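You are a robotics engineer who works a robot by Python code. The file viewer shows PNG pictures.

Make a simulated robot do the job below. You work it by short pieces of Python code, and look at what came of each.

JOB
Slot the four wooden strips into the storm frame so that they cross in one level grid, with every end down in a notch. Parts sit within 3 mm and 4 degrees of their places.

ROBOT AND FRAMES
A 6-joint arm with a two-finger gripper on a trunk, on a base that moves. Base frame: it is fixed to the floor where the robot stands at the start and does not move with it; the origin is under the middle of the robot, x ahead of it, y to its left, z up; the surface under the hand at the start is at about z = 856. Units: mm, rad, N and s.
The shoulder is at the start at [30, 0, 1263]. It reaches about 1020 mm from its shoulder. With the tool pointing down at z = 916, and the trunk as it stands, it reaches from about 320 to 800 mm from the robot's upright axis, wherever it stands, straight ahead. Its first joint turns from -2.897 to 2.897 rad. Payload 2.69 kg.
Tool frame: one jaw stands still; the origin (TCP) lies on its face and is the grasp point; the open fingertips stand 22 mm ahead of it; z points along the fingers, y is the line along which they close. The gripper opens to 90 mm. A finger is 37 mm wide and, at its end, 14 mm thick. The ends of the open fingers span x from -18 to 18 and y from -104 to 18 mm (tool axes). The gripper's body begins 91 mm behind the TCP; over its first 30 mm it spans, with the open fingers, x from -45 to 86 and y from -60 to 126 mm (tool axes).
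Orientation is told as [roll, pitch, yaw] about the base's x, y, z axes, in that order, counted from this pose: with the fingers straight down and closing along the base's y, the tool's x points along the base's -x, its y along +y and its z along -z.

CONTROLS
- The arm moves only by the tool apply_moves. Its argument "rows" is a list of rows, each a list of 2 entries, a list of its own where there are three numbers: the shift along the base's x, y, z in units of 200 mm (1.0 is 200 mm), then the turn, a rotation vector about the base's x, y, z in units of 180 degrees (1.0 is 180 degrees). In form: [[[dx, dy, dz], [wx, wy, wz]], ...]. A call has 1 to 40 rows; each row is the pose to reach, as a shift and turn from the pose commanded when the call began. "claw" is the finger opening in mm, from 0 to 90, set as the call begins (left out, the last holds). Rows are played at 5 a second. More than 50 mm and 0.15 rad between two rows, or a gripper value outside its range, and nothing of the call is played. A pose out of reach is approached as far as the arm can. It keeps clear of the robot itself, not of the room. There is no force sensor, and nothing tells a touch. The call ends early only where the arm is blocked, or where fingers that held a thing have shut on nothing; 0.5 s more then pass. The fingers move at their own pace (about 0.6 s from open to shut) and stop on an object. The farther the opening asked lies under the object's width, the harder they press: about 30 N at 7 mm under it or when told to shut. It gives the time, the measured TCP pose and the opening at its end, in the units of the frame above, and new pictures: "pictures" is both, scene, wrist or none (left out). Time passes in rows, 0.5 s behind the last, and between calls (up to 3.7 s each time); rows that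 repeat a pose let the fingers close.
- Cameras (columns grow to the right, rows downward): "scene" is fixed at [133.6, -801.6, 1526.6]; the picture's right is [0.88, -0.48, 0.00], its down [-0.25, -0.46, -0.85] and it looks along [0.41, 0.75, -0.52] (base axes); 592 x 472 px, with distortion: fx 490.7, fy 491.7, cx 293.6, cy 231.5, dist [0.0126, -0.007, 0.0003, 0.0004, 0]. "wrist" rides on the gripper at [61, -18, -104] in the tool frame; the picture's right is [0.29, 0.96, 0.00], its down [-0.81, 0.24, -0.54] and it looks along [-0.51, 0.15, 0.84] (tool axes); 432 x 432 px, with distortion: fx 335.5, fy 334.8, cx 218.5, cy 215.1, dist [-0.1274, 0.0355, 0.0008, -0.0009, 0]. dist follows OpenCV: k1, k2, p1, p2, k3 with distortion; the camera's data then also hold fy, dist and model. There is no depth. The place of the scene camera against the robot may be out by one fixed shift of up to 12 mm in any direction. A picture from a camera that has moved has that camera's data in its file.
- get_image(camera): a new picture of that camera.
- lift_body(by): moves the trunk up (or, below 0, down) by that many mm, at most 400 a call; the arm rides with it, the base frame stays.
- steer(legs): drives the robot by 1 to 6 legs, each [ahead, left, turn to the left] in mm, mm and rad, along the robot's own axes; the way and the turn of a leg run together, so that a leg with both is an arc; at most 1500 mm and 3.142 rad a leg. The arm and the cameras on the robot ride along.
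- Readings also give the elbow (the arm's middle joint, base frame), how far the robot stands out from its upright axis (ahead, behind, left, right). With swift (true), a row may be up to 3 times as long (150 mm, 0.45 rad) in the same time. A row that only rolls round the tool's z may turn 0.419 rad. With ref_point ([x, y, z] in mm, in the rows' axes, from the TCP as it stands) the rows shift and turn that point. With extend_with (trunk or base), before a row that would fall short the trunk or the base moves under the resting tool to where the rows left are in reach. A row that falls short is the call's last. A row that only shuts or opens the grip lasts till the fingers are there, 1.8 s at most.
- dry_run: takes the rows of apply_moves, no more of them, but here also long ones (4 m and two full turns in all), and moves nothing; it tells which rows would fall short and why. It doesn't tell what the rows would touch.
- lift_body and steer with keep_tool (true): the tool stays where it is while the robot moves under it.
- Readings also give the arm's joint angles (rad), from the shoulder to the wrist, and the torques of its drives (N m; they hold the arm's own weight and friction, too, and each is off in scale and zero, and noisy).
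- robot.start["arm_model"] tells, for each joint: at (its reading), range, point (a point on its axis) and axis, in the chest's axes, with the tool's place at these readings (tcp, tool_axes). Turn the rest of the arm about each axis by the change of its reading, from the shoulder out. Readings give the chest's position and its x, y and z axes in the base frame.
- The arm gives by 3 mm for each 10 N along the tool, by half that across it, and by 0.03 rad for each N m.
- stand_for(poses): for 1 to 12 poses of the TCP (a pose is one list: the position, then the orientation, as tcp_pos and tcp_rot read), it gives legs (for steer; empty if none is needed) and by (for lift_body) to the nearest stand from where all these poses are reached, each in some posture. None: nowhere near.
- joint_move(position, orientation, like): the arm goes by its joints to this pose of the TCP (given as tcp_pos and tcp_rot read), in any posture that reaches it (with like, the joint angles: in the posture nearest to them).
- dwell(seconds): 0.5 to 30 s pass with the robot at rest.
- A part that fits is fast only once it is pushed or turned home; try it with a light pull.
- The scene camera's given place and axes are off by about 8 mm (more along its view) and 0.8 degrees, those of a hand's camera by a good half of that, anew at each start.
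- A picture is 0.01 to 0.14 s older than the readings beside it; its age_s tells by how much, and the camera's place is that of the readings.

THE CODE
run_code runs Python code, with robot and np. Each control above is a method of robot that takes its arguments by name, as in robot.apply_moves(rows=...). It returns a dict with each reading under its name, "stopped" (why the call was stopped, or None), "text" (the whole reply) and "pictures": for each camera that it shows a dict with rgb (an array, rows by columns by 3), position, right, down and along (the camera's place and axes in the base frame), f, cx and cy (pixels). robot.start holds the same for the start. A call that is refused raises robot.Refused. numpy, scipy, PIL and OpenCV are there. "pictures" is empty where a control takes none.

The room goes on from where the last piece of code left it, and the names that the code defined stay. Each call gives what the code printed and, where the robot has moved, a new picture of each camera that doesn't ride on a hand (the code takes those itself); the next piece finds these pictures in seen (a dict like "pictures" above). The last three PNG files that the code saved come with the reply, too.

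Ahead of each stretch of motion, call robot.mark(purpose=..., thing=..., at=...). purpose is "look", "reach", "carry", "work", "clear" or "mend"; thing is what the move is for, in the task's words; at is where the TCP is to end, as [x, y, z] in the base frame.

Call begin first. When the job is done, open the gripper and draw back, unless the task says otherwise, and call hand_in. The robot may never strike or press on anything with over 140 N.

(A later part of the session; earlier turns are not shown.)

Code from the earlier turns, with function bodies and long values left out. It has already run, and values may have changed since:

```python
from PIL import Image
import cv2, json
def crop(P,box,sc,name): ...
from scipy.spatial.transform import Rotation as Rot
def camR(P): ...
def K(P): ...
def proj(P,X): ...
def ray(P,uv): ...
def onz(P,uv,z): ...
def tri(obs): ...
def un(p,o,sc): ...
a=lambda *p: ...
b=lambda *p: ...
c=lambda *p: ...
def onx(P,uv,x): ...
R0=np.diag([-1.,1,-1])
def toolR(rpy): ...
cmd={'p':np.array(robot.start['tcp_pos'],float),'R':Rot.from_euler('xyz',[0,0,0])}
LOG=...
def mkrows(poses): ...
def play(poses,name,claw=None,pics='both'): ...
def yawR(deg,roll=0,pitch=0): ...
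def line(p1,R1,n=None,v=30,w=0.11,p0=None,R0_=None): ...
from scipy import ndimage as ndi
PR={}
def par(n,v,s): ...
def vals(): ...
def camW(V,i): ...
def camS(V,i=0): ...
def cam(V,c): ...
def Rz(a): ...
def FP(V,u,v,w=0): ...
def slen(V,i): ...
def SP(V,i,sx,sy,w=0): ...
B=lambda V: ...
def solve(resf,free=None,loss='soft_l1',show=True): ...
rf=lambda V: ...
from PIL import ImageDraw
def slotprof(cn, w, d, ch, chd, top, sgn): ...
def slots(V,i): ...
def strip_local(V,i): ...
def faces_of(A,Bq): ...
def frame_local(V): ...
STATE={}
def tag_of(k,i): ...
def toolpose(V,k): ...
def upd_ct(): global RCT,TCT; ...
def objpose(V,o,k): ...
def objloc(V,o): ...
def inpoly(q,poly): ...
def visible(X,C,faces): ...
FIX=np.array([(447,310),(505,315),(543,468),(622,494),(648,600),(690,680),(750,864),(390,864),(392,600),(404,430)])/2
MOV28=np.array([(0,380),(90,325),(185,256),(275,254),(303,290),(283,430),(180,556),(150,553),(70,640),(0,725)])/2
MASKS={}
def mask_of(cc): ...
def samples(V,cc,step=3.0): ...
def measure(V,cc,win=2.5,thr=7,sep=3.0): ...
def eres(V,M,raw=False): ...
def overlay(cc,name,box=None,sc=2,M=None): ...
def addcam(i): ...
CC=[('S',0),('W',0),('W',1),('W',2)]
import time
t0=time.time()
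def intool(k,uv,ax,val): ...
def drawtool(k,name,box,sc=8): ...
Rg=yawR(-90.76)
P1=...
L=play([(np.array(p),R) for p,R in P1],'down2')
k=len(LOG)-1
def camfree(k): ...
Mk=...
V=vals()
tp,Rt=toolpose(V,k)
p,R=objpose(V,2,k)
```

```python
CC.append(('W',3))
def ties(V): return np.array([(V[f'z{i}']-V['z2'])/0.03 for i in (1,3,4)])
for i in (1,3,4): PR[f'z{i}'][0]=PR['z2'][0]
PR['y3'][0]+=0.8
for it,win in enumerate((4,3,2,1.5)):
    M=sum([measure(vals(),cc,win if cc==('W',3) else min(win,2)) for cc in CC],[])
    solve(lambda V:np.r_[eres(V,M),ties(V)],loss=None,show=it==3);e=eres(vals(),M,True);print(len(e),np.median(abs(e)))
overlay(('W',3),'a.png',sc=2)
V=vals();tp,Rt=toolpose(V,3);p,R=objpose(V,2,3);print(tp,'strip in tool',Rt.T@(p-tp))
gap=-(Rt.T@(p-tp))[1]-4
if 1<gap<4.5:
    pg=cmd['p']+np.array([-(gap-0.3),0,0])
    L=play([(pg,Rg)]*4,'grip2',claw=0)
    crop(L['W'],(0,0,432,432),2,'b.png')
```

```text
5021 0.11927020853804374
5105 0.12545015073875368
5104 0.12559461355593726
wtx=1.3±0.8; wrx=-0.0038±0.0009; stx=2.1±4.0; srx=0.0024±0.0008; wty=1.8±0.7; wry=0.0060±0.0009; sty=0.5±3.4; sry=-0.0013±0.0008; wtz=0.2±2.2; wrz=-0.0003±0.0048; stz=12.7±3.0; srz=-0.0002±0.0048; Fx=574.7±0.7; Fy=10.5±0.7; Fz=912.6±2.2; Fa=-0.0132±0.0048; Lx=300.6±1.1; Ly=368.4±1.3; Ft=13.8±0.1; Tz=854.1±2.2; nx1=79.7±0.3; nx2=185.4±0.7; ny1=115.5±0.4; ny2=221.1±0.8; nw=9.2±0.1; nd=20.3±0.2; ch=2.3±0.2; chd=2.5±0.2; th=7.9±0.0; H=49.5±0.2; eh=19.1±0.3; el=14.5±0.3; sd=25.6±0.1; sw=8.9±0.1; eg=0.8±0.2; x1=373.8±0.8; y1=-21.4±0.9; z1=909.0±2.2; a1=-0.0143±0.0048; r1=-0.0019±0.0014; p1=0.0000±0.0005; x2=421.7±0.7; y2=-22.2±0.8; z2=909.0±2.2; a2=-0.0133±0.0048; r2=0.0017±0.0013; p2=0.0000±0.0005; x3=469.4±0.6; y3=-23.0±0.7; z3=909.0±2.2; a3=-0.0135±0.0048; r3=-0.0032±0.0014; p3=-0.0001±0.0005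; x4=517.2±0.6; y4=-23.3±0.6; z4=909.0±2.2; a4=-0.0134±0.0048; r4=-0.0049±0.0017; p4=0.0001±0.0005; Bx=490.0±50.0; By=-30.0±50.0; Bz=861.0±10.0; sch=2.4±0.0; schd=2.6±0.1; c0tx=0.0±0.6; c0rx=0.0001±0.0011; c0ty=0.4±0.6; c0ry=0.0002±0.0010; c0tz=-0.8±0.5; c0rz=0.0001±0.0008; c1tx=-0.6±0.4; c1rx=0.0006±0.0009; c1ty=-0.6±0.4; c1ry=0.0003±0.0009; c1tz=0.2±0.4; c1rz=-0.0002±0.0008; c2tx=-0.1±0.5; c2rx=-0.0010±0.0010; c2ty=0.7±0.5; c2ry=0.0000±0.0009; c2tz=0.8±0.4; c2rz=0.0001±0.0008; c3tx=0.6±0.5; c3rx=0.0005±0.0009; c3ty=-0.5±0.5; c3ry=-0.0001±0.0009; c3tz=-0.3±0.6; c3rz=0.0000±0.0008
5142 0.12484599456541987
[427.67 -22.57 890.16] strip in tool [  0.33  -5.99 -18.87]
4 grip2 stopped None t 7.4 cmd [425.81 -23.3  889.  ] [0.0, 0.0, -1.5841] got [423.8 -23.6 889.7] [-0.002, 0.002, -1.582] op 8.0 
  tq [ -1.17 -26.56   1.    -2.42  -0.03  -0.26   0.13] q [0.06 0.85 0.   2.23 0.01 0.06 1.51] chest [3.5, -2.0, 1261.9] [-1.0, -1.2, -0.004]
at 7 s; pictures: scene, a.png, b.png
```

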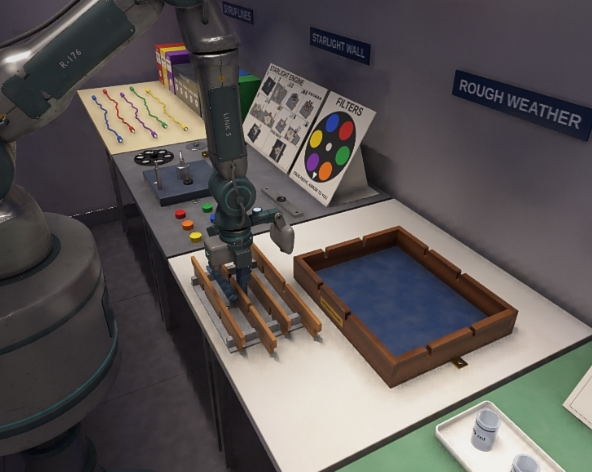

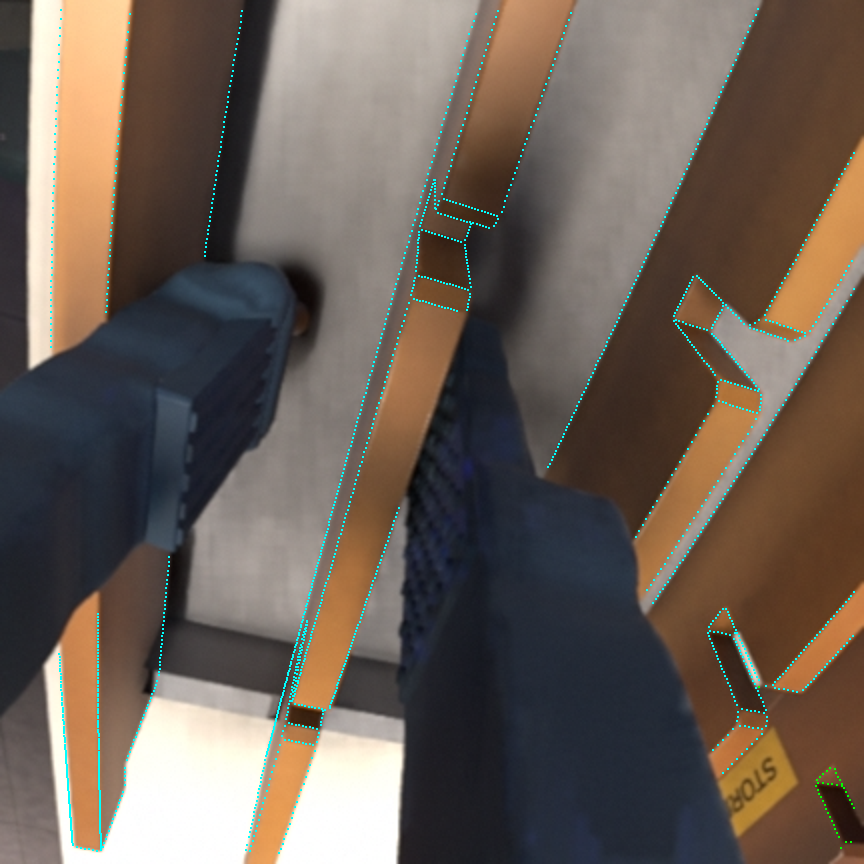

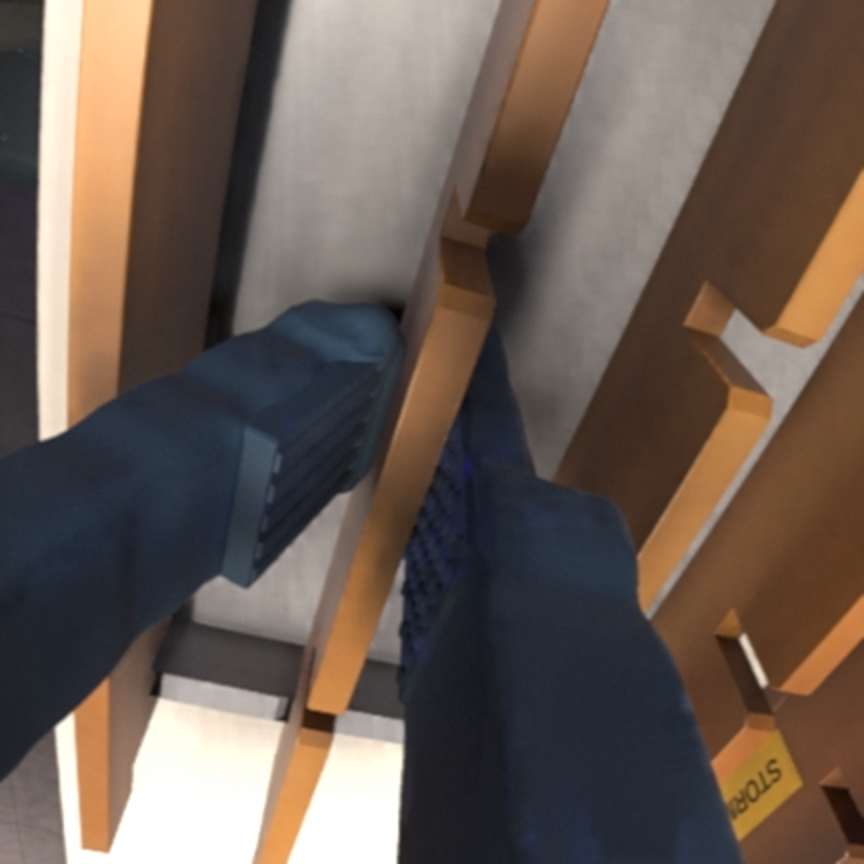

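```python
MOVC=np.array([(0,448),(175,365),(300,293),(385,297),(410,330),(392,440),(360,497),(252,595),(222,585),(110,690),(0,790)])/2
def addheld(i,tag,k,p=(0,-4,19),a=np.pi/2):
    n=f'{i}{tag}'
    par('x'+n,p[0],5);par('y'+n,p[1],3);par('z'+n,p[2],5);par('a'+n,a,.02);par('r'+n,0,.03);par('p'+n,0,.03)
def objfree(n): return [q+n for q in 'xyzarp']
def fitpic(k,free,wins=(5,3,2,1.5),ccs=None):
    addcam(k);ccs=ccs or [('W',k)]
    for j,win in enumerate(wins):
        Mk=sum([measure(vals(),cc,win if cc[0]=='W' else min(win,2.5)) for cc in ccs],[]);solve(lambda V:eres(V,Mk),camfree(k)+free,loss=None,show=j==len(wins)-1)
    V=vals();tp,Rt=toolpose(V,k);print('tool',tp,np.round(Rot.from_matrix(Rt@R0).as_euler('xyz'),4).tolist(),'res',np.median(abs(eres(V,Mk,True))),[(m['cc'][0],m['o'],len(m['ei'])) for m in Mk])
    return Mk
addheld(2,'hg',4);STATE[4]={2:'hg'}
fitpic(4,objfree('2hg'));overlay(('W',4),'a.png')
robot.mark(purpose='carry',thing='long wooden strip with both slots up',at=[648,-175,894])
L=play(line(cmd['p']+[0,0,90],Rg,n=5),'lift2')
k=len(LOG)-1;addheld(2,'h',k);STATE[k]={2:'h'}
for q in 'xyzarp':PR[q+'2h'][0]=PR[q+'2hg'][0]
fitpic(k,objfree('2h'));overlay(('W',k),'b.png');overlay(('S',k),'c.png',(160,190,340,370),5)
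```

```text
c4tx=-0.2±0.1; c4ty=0.6±0.1; c4tz=-0.5±0.1; c4rx=0.0011±0.0005; c4ry=0.0013±0.0005; c4rz=0.0015±0.0003; x2hg=-0.6±0.1; y2hg=-2.7±0.0; z2hg=19.7±0.2; a2hg=1.5683±0.0004; r2hg=0.0011±0.0013; p2hg=0.0030±0.0017
tool [425.46 -22.2  890.24] [-0.0027, 0.0008, -1.583] res 0.1320999433765361 [('W', 0, 30), ('W', 1, 264), ('W', 2, 378), ('W', 3, 268), ('W', 4, 151)]
5 lift2 stopped None t 8.9 cmd [425.81 -23.3  979.  ] [0.0, 0.0, -1.5841] got [424.7 -23.7 979.6] [0.0, 0.002, -1.582] op 8.0 
  tq [ -1.3  -23.4    0.65  -4.89   0.01  -0.09   0.01] q [0.06 0.61 0.   2.29 0.   0.24 1.52] chest [3.8, -0.9, 1262.5] [-1.0, -1.2, -0.004]
c5tx=-1.2±0.1; c5ty=0.5±0.2; c5tz=-0.1±0.1; c5rx=-0.0013±0.0008; c5ry=0.0010±0.0007; c5rz=0.0012±0.0004; x2h=-0.5±0.1; y2h=-2.7±0.0; z2h=19.5±0.2; a2h=1.5673±0.0004; r2h=-0.0010±0.0013; p2h=0.0016±0.0018
tool [426.03 -22.17 980.56] [-0.0019, 0.0007, -1.5839] res 0.12405994025986672 [('W', 0, 140), ('W', 1, 141), ('W', 2, 380), ('W', 3, 204), ('W', 4, 244)]
at 9 s; pictures: scene, a.png, b.png, c.png
```

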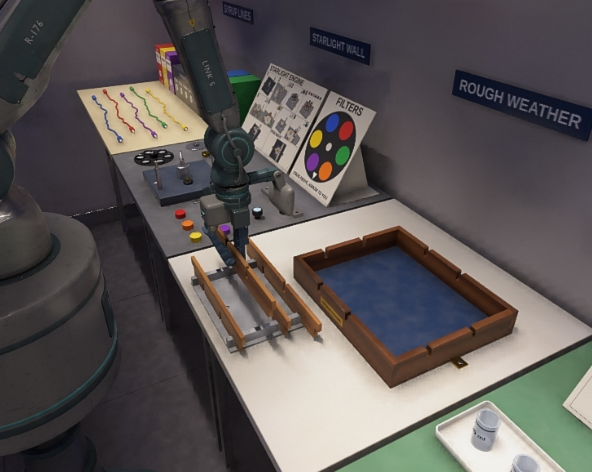

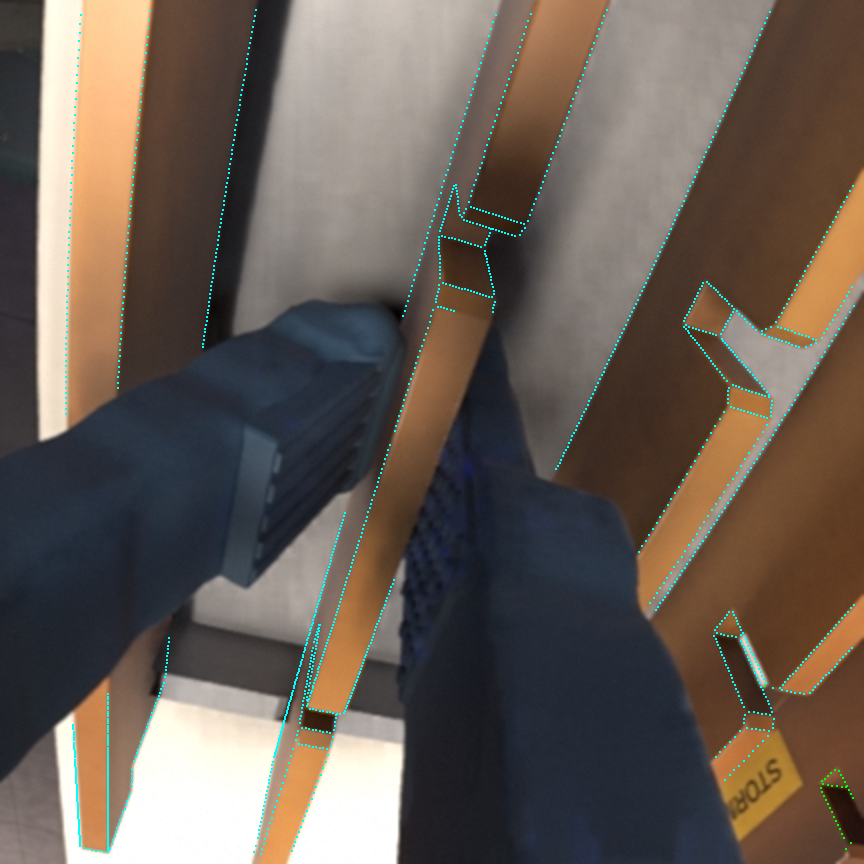

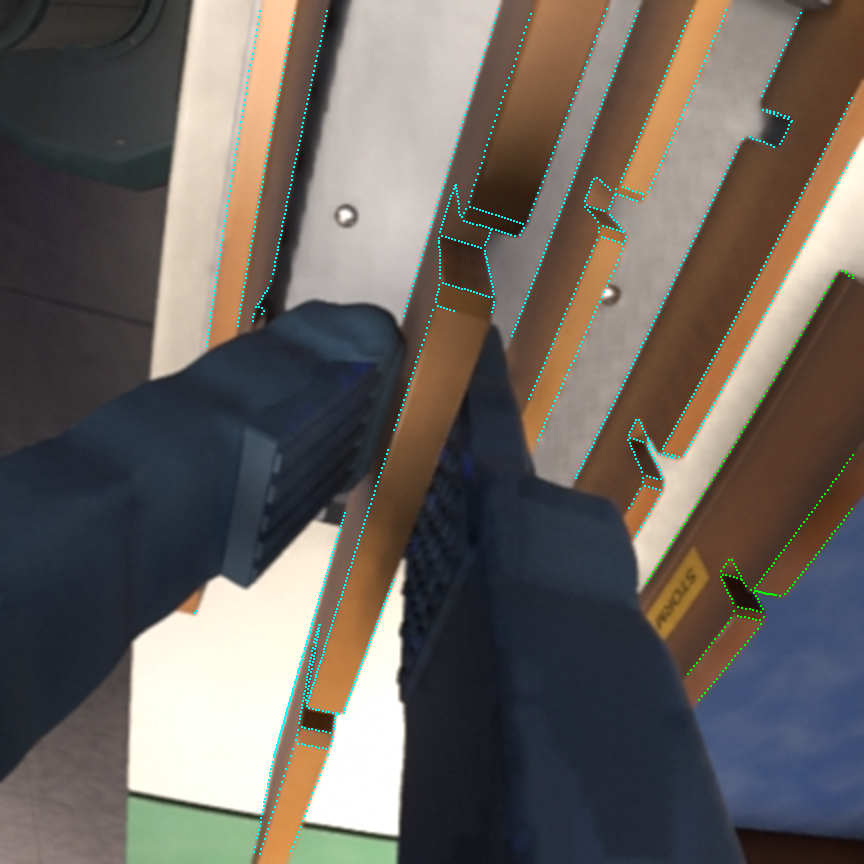

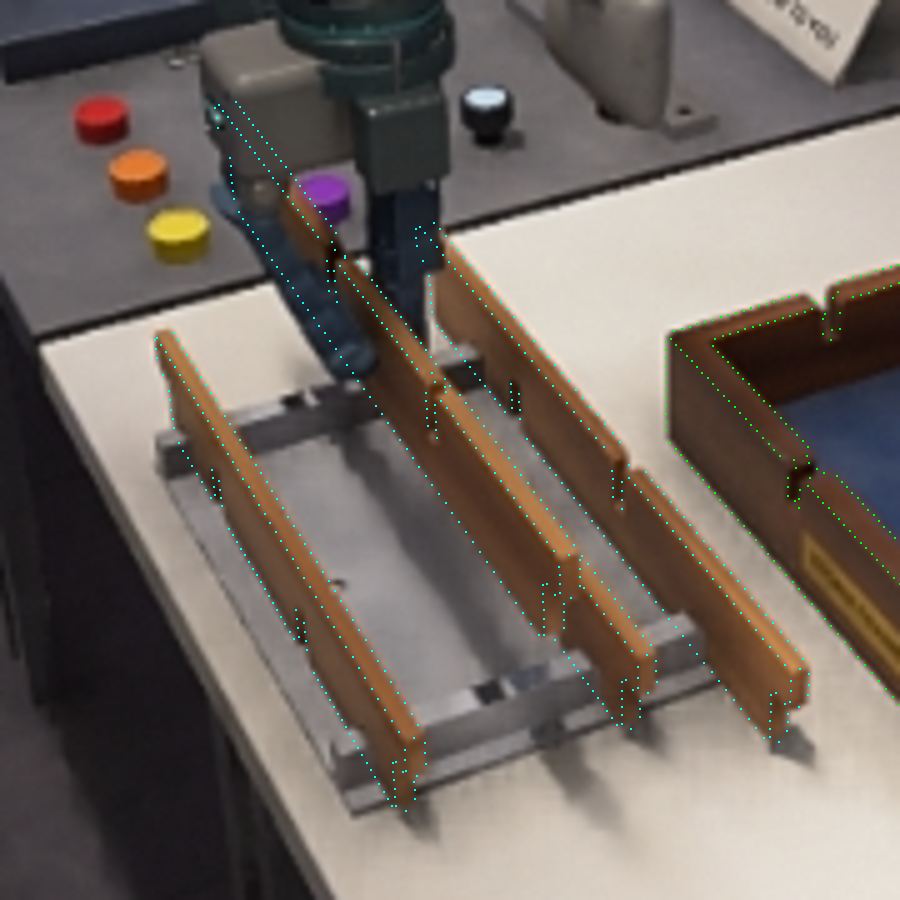

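```python
def target(V,i,dz=0):
    u,v,a={2:(V['nx1'],V['Ly']/2,np.pi),4:(V['nx2'],V['Ly']/2,0),3:(V['Lx']/2,V['ny1'],-np.pi/2),1:(V['Lx']/2,V['ny2'],np.pi/2)}[i]
    return FP(V,u,v,dz),Rz(V['Fa']+a)
def heldpose(V,n): return np.array([V['x'+n],V['y'+n],V['z'+n]]),Rz(V['a'+n])@Rot.from_rotvec([V['p'+n],V['r'+n],0]).as_matrix()
def tool_for(V,i,n,dz):
    p,R=target(V,i,dz);ph,Rh=heldpose(V,n);Rt=R@Rh.T
    return p-Rt@ph,Rot.from_matrix(Rt)
def path_euler(p1,R1,n,zbump=0,zlate=False):
    e0=cmd['R'].as_euler('xyz');e1=R1.as_euler('xyz');p0=cmd['p']
    v=np.minimum(1,np.minimum(np.arange(1,n+1),np.arange(n,0,-1))/3.);s=np.cumsum(v)/v.sum();out=[]
    for q in s:
        p=p0+(p1-p0)*q
        if zlate:p[2]=p0[2]+(p1[2]-p0[2])*q**4
        p[2]+=zbump*np.sin(np.pi*q);out.append((p,Rot.from_euler('xyz',e0+(e1-e0)*q)))
    return out
V=vals();pt,Rt_=tool_for(V,2,'2h',60);print(pt,Rt_.as_euler('xyz').tolist())
PP=path_euler(pt-[0,0.5,1],Rt_,25,zbump=12)
d=robot.dry_run(rows=mkrows(PP));print(d['text'])
```

```text
[ 649.24 -174.14  953.08] [-0.001051092220209382, -0.0016059486198651829, 1.561172368496163]
would fall short: row 25 (row 25: joint 6 at its end (1 is at the shoulder); short by 2.0 mm and 1.414 rad; another posture of the arm reaches the last pose; with extend_with the robot looks for a place from which the rows are in reach)
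at 9 s; pictures: scene
```

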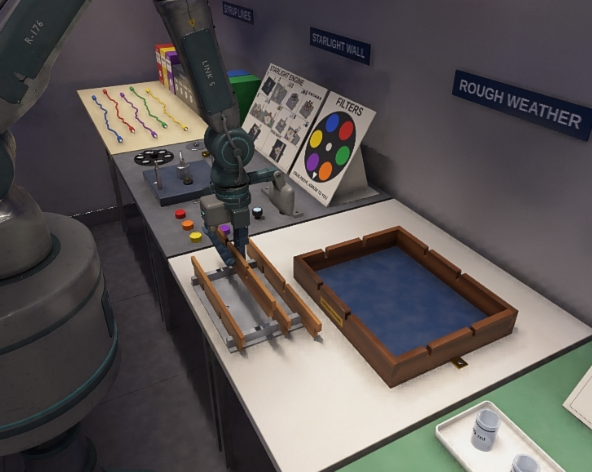

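```python
def mkrows(poses):
    rows=[];prev=np.zeros(3)
    for p,R in poses:
        rv=(R*cmd['R'].inv()).as_rotvec();n=np.linalg.norm(rv)
        if n>2 and rv@prev<0: rv=rv/n*(n-2*np.pi)
        prev=rv;rows.append([list(map(float,(p-cmd['p'])/200)),list(map(float,rv/np.pi))])
    return rows
d=robot.dry_run(rows=mkrows(PP));print(d['text'],mkrows(PP)[-2:])
if 'would fall short: row' not in d['text']:
    L=play(PP,'hover2');k=len(LOG)-1;STATE[k]={2:'h'}
    fitpic(k,[],wins=(6,4,2,1.5));overlay(('W',k),'b.png');overlay(('S',k),'c.png',(270,190,530,400),4)
```

```text
every row is in reach [[[1.1009553911457208, -0.7457540509623674, -0.12990534166722456], [-0.0005375583121354021, -0.000762990388133803, 0.9866485766121502]], [[1.1171459116037459, -0.7567210223000492, -0.1345867502271909], [-0.0005353210864894587, -0.000797831772728261, 1.0011580909462838]]]
6 hover2 stopped None t 14.8 cmd [ 649.24 -174.64  952.08] [-0.0011, -0.0016, 1.5612] got [ 648.7 -175.1  953.4] [0.001, -0.003, 1.564] op 8.0 
  tq [ -1.55 -34.41   0.75  -8.11  -0.04   0.01   0.04] q [ 0.28  1.    0.    1.43  0.    0.72 -1.84] chest [5.4, -0.9, 1261.8] [-1.0, -1.2, -0.004]
c6tx=-0.7±0.2; c6ty=-1.0±0.1; c6tz=-0.8±0.2; c6rx=0.0008±0.0008; c6ry=0.0024±0.0004; c6rz=0.0011±0.0004
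tool [ 649.82 -174.79  953.34] [0.0021, -0.0033, 1.5633] res 0.2500000000000859 [('W', 0, 284), ('W', 1, 24), ('W', 2, 410), ('W', 3, 75), ('W', 4, 120)]
at 15 s; pictures: scene, b.png, c.png
```

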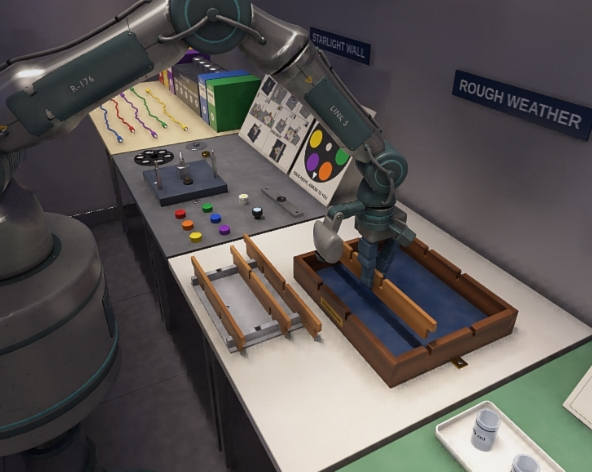

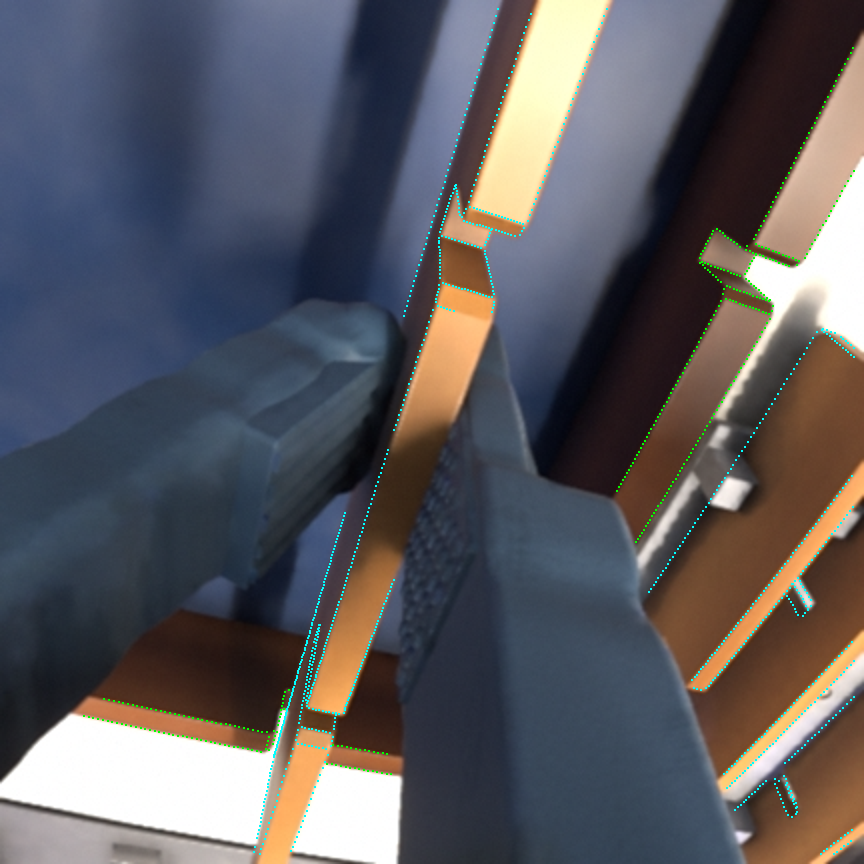

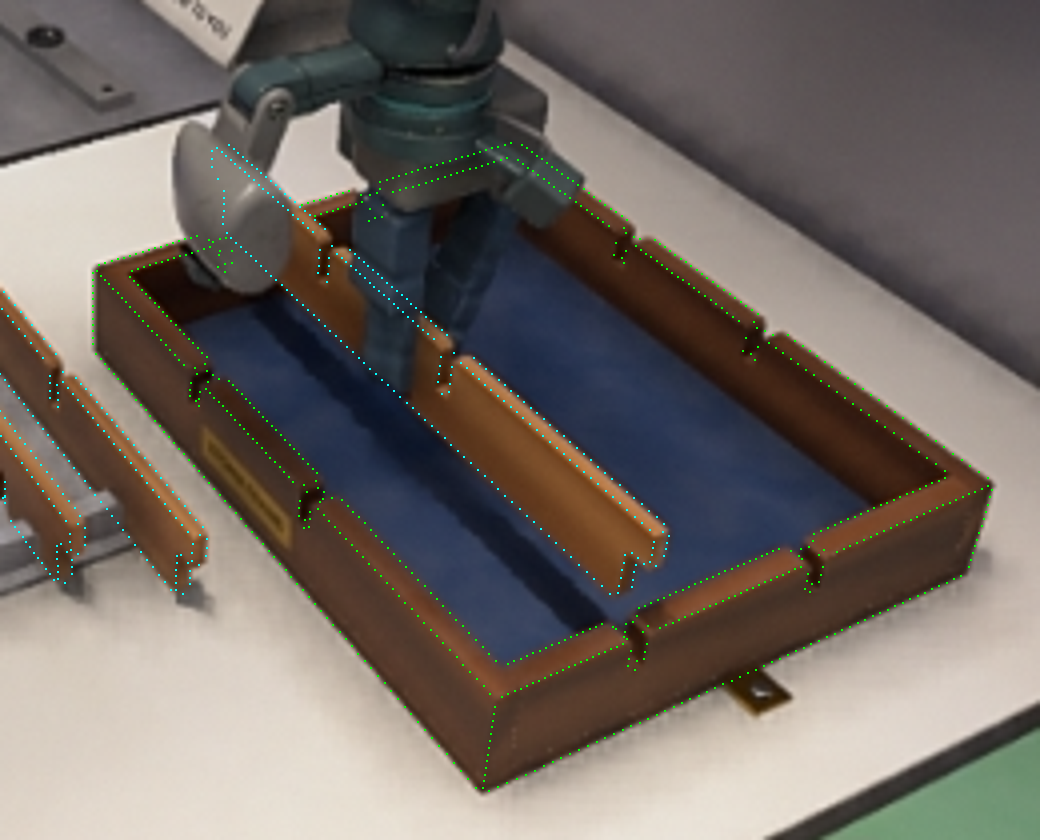

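```python
upd_ct()
def hand_mask(k):
    V=vals();tp,Rt=toolpose(V,k);P=camS(V,k);op=LOG[k]['op'];out=[]
    import itertools
    for bx in ([(-21,21),(-2,20),(-95,20)],[(-21,21),(-op-26,-op+2),(-20,20)],[(-21,21),(-op-50,-op),(-95,-15)],[(-50,90),(-75,40),(-400,-80)],[(-45,45),(30,135),(-230,-80)]):
        uv=proj(P,np.array(list(itertools.product(*bx)))@Rt.T+tp);out.append(cv2.convexHull(uv.astype(np.float32))[:,0].astype(float))
    MASKS[('S',k)]=out
for k in (5,6):hand_mask(k)
CC=[('S',0),('W',0),('W',1),('W',2),('W',3),('W',5),('W',6),('S',6),('S',5)]
def gfit(CC,wins=(2,1.5),skip=()):
    ks={cc[1] for cc in CC};tags={f'{i}{tag_of(k,i)}' for k in ks for i in (1,2,3,4)}
    import re
    free=[]
    for n in PR:
        m=re.fullmatch(r'c(\d+)[tr][xyz]',n);m2=re.fullmatch(r'[xyzarp]([1-4].*)',n)
        if n[0]=='B' or (m and int(m[1]) not in ks) or (m2 and m2[1] not in tags) or n in skip:continue
        free.append(n)
    for it,win in enumerate(wins):
        M=sum([measure(vals(),cc,win) for cc in CC],[])
        solve(lambda V:np.r_[eres(V,M),ties(V)],free,loss=None,show=it==len(wins)-1)
    print([(cc,round(float(np.median(abs(eres(vals(),[m for m in M if m['cc']==cc],True)))),2)) for cc in CC])
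gfit(CC)
def offset(i,k):
    V=vals();p,R=objpose(V,i,k);pt,Rt=target(V,i);dr=Rot.from_matrix(R@Rt.T).as_rotvec()
    print('strip',i,'minus target: pos',p-pt,'rot',np.round(dr,4).tolist());return p-pt,dr
offset(2,6)
V=vals()
for k in (0,1,2,3,5,6):
    tp,Rt=toolpose(V,k);print(tp-LOG[k]['cp'],LOG[k]['p']-LOG[k]['cp'],np.round(Rot.from_matrix(Rt@R0).as_euler('xyz'),4).tolist())
overlay(('W',6),'a.png',(20,290,220,432),6);crop(LOG[6]['S'],(400,300,460,370),14,'b.png')
```

```text
wtx=1.2±0.6; wrx=-0.0042±0.0007; stx=5.5±3.1; srx=0.0027±0.0005; wty=1.9±0.6; wry=0.0053±0.0007; sty=0.4±2.7; sry=-0.0014±0.0005; wtz=0.6±2.0; wrz=-0.0033±0.0039; stz=11.6±2.6; srz=0.0030±0.0039; Fx=574.9±0.5; Fy=10.7±0.5; Fz=913.0±2.0; Fa=-0.0103±0.0039; Lx=300.0±0.9; Ly=367.8±1.1; Ft=13.7±0.1; Tz=854.5±2.0; nx1=79.7±0.3; nx2=185.2±0.6; ny1=115.2±0.4; ny2=220.7±0.7; nw=9.2±0.1; nd=20.4±0.1; ch=2.3±0.1; chd=2.7±0.1; th=7.8±0.0; H=49.4±0.2; eh=19.2±0.3; el=14.2±0.2; sd=25.5±0.1; sw=8.9±0.0; eg=0.7±0.1; x1=374.5±0.6; y1=-21.6±0.8; z1=909.2±2.0; a1=-0.0114±0.0039; r1=-0.0030±0.0011; p1=0.0001±0.0005; x2=422.3±0.5; y2=-22.2±0.6; z2=909.2±2.0; a2=-0.0104±0.0039; r2=0.0015±0.0012; p2=0.0001±0.0004; x3=469.9±0.4; y3=-23.1±0.5; z3=909.1±2.0; a3=-0.0106±0.0039; r3=-0.0031±0.0011; p3=-0.0001±0.0005; x4=517.6±0.4; y4=-23.3±0.4; z4=909.2±2.0; a4=-0.0107±0.0039; r4=-0.0053±0.0013; p4=0.0000±0.0004; sch=2.4±0.0; schd=2.6±0.0; c0tx=0.5±0.5; c0rx=-0.0000±0.0010; c0ty=0.3±0.5; c0ry=0.0005±0.0009; c0tz=-0.8±0.4; c0rz=-0.0001±0.0007; c1tx=-0.3±0.4; c1rx=0.0002±0.0008; c1ty=-0.4±0.4; c1ry=0.0005±0.0008; c1tz=0.1±0.4; c1rz=-0.0006±0.0007; c2tx=0.2±0.4; c2rx=-0.0006±0.0009; c2ty=0.7±0.4; c2ry=-0.0001±0.0008; c2tz=1.0±0.3; c2rz=-0.0003±0.0007; c3tx=0.9±0.4; c3rx=0.0013±0.0008; c3ty=-0.7±0.4; c3ry=-0.0000±0.0008; c3tz=0.1±0.5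; c3rz=-0.0002±0.0007; x2h=-0.4±0.5; y2h=-2.5±0.5; z2h=19.2±2.0; a2h=1.5686±0.0039; r2h=-0.0003±0.0012; p2h=-0.0011±0.0013; c5tx=-1.0±0.4; c5rx=-0.0005±0.0009; c5ty=0.4±0.4; c5ry=0.0005±0.0009; c5tz=0.1±0.3; c5rz=0.0010±0.0007; c6tx=-0.3±0.6; c6rx=0.0008±0.0009; c6ty=-0.3±0.6; c6ry=0.0009±0.0009; c6tz=-0.5±0.4; c6rz=0.0005±0.0007
[(('S', 0), 0.12), (('W', 0), 0.13), (('W', 1), 0.12), (('W', 2), 0.13), (('W', 3), 0.21), (('W', 5), 0.12), (('W', 6), 0.23), (('S', 6), 0.12), (('S', 5), 0.11)]
strip 2 minus target: pos [ 0.22 -0.63 59.78] rot [0.0039, 0.0014, 0.0014]
[ 1.18 -0.29 -0.19] [0. 0. 0.] [0.0009, 0.0022, 0.0004]
[0.27 1.07 1.14] [-1.  -0.9  2.7] [-0.0043, 0.0013, -0.9085]
[-0.25  1.37  1.16] [-0.7  0.2  1.1] [-0.0052, -0.0016, -1.5688]
[0.6  0.75 1.44] [-0.8 -0.9  0.6] [-0.0015, 0.0021, -1.583]
[0.56 1.16 1.68] [-1.11 -0.4   0.6 ] [-0.0009, 0.002, -1.5828]
[1.06 0.45 1.49] [-0.54 -0.46  1.32] [0.0012, -0.0028, 1.564]
at 15 s; pictures: a.png, b.png
```

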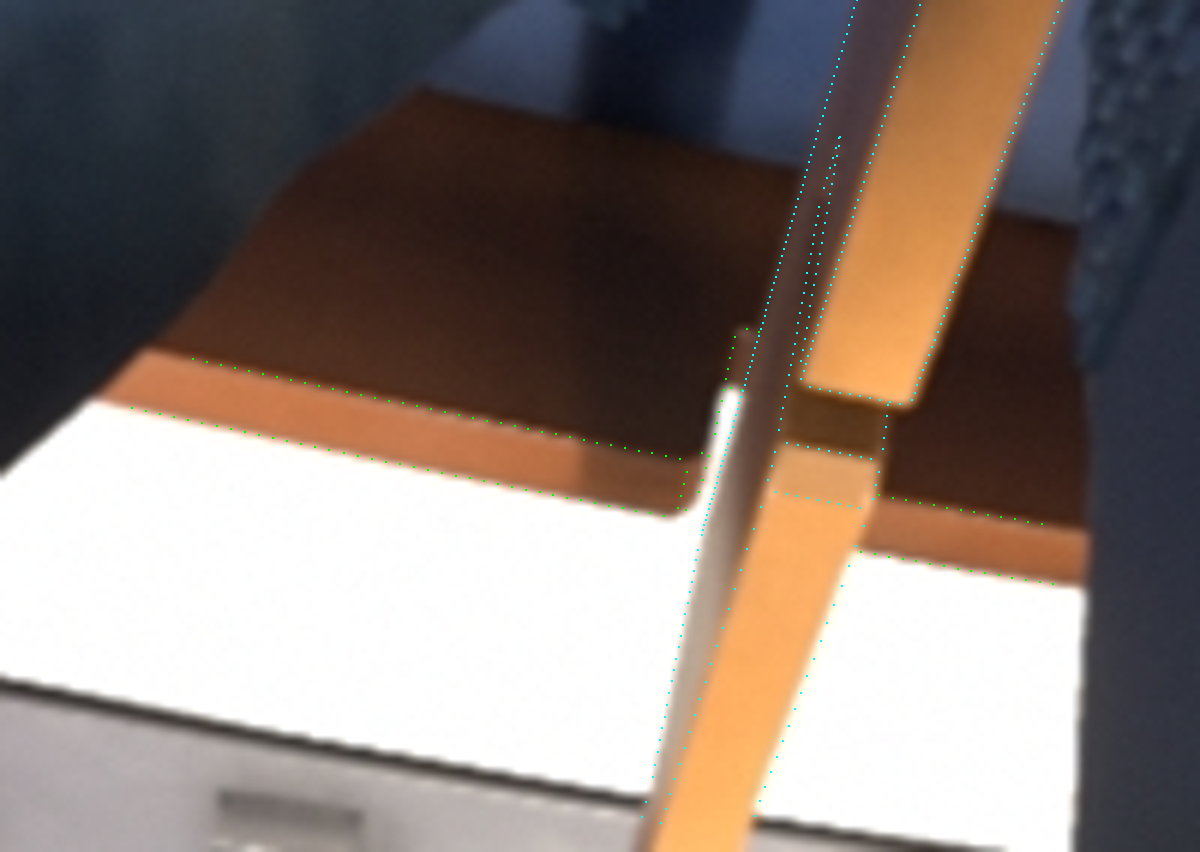

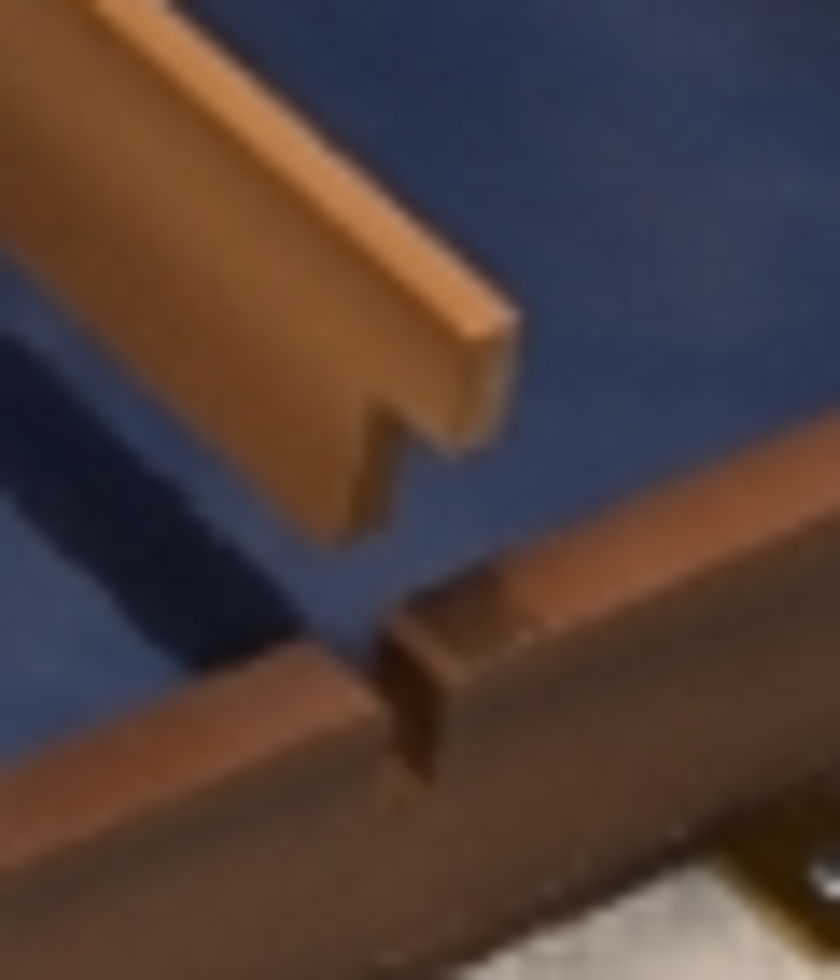

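```python
def corrected(i,k,dz,gain=1.0):
    V=vals();tp,Rt=toolpose(V,k);pw,Rw=tool_for(V,i,f'{i}{tag_of(k,i)}',dz)
    dR=Rw*Rot.from_matrix(Rt@R0).inv();dp=pw-tp;dp[:2]*=gain
    return cmd['p']+dp,Rot.from_rotvec(dR.as_rotvec()*gain)*cmd['R']
def descend(p1,R1,n):
    z0=cmd['p'][2]
    return [(np.array([p1[0],p1[1],z0+(p1[2]-z0)*(j+1)/n]),R1) for j in range(n)]
def newheld(i,k,tag,prev):
    addheld(i,tag,k)
    for q in 'xyzarp':PR[f'{q}{i}{tag}'][0]=PR[f'{q}{i}{prev}'][0]
    STATE[k]=dict(STATE[k-1]);STATE[k][i]=tag
p1,R1=corrected(2,6,15)
L=play(descend(p1,R1,8),'enter2');k=len(LOG)-1;newheld(2,k,'hb','h');addcam(k);hand_mask(k)
fitpic(k,objfree('2hb'),ccs=[('W',k),('S',k)]);offset(2,k)
overlay(('W',k),'b.png');crop(L['S'],(270,190,530,400),4,'c.png')
```

```text
7 enter2 stopped None t 16.9 cmd [ 649.05 -174.09  907.29] [-0.0025, 0.0023, 1.5598] got [ 646.9 -174.   908.6] [-0.002, 0.003, 1.561] op 8.0 
  tq [ -0.79 -35.68   0.93  -7.96   0.11  -0.15   0.03] q [ 0.27  1.07  0.    1.41 -0.    0.65 -1.83] chest [5.4, -0.9, 1261.8] [-1.0, -1.2, -0.004]
c7tx=0.8±0.1; c7ty=0.2±0.1; c7tz=-0.6±0.2; c7rx=0.0014±0.0007; c7ry=-0.0018±0.0005; c7rz=0.0025±0.0009; x2hb=-0.5±0.0; y2hb=-2.6±0.0; z2hb=19.3±0.1; a2hb=1.5672±0.0004; r2hb=0.0023±0.0014; p2hb=-0.0035±0.0014
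tool [ 649.46 -172.96  908.86] [-0.0, 0.0031, 1.5634] res 0.125000000000001 [('W', 0, 220), ('W', 2, 435), ('W', 3, 17), ('W', 4, 70), ('S', 0, 402), ('S', 1, 92), ('S', 2, 60), ('S', 3, 98), ('S', 4, 100)]
strip 2 minus target: pos [-0.61  0.63 15.21] rot [0.0004, -0.0024, -0.0007]
at 17 s; pictures: scene, b.png, c.png
```

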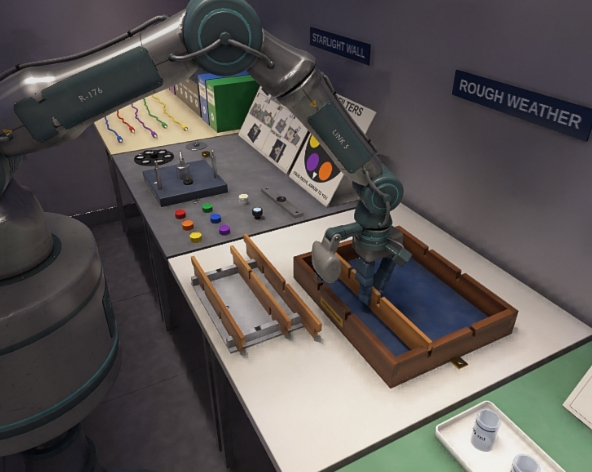

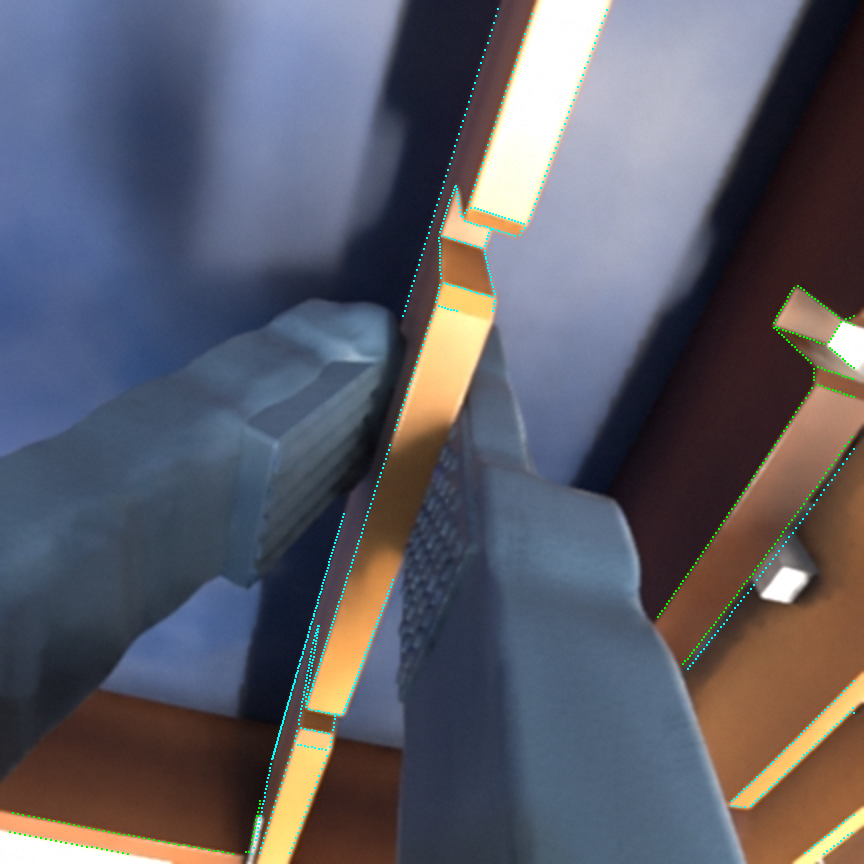

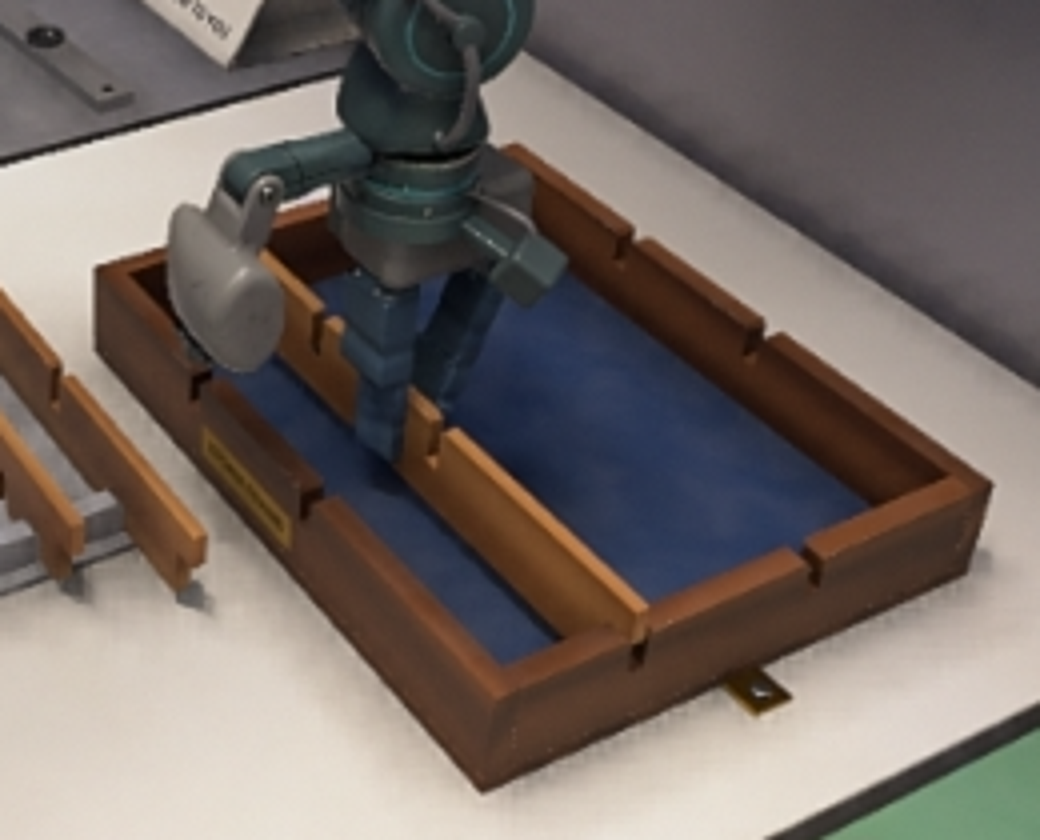

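```python
p1,R1=corrected(2,7,-2.0,gain=0.7)
L=play(descend(p1,R1,4),'home2');k=len(LOG)-1;newheld(2,k,'hc','hb');addcam(k);hand_mask(k)
fitpic(k,objfree('2hc'),ccs=[('W',k),('S',k)]);offset(2,k)
overlay(('W',k),'b.png');crop(L['S'],(270,190,530,400),4,'c.png')
```

```text
8 home2 stopped None t 17.9 cmd [ 649.45 -174.53  890.09] [-0.0008, 0.0026, 1.5603] got [ 648.8 -175.1  894.1] [-0.002, 0.002, 1.561] op 8.0 
  tq [ -1.26 -31.62   0.85  -7.49  -0.09  -0.6    0.21] q [ 0.27  1.11  0.    1.39 -0.    0.64 -1.84] chest [4.2, -1.8, 1261.7] [-1.0, -1.2, -0.004]
c8tx=-0.3±0.2; c8ty=1.9±0.2; c8tz=-0.4±0.2; c8rx=0.0001±0.0010; c8ry=-0.0008±0.0012; c8rz=0.0001±0.0011; x2hc=-0.4±0.1; y2hc=-2.5±0.0; z2hc=19.2±0.1; a2hc=1.5670±0.0004; r2hc=0.0031±0.0013; p2hc=-0.0040±0.0015
tool [ 650.31 -173.45  894.17] [-0.0009, 0.0038, 1.5636] res 0.12499999999998442 [('W', 0, 86), ('W', 2, 449), ('W', 4, 45), ('S', 0, 389), ('S', 1, 93), ('S', 2, 45), ('S', 3, 101), ('S', 4, 101)]
strip 2 minus target: pos [0.19 0.22 0.36] rot [0.0002, -0.0039, -0.0006]
at 18 s; pictures: scene, b.png, c.png
```

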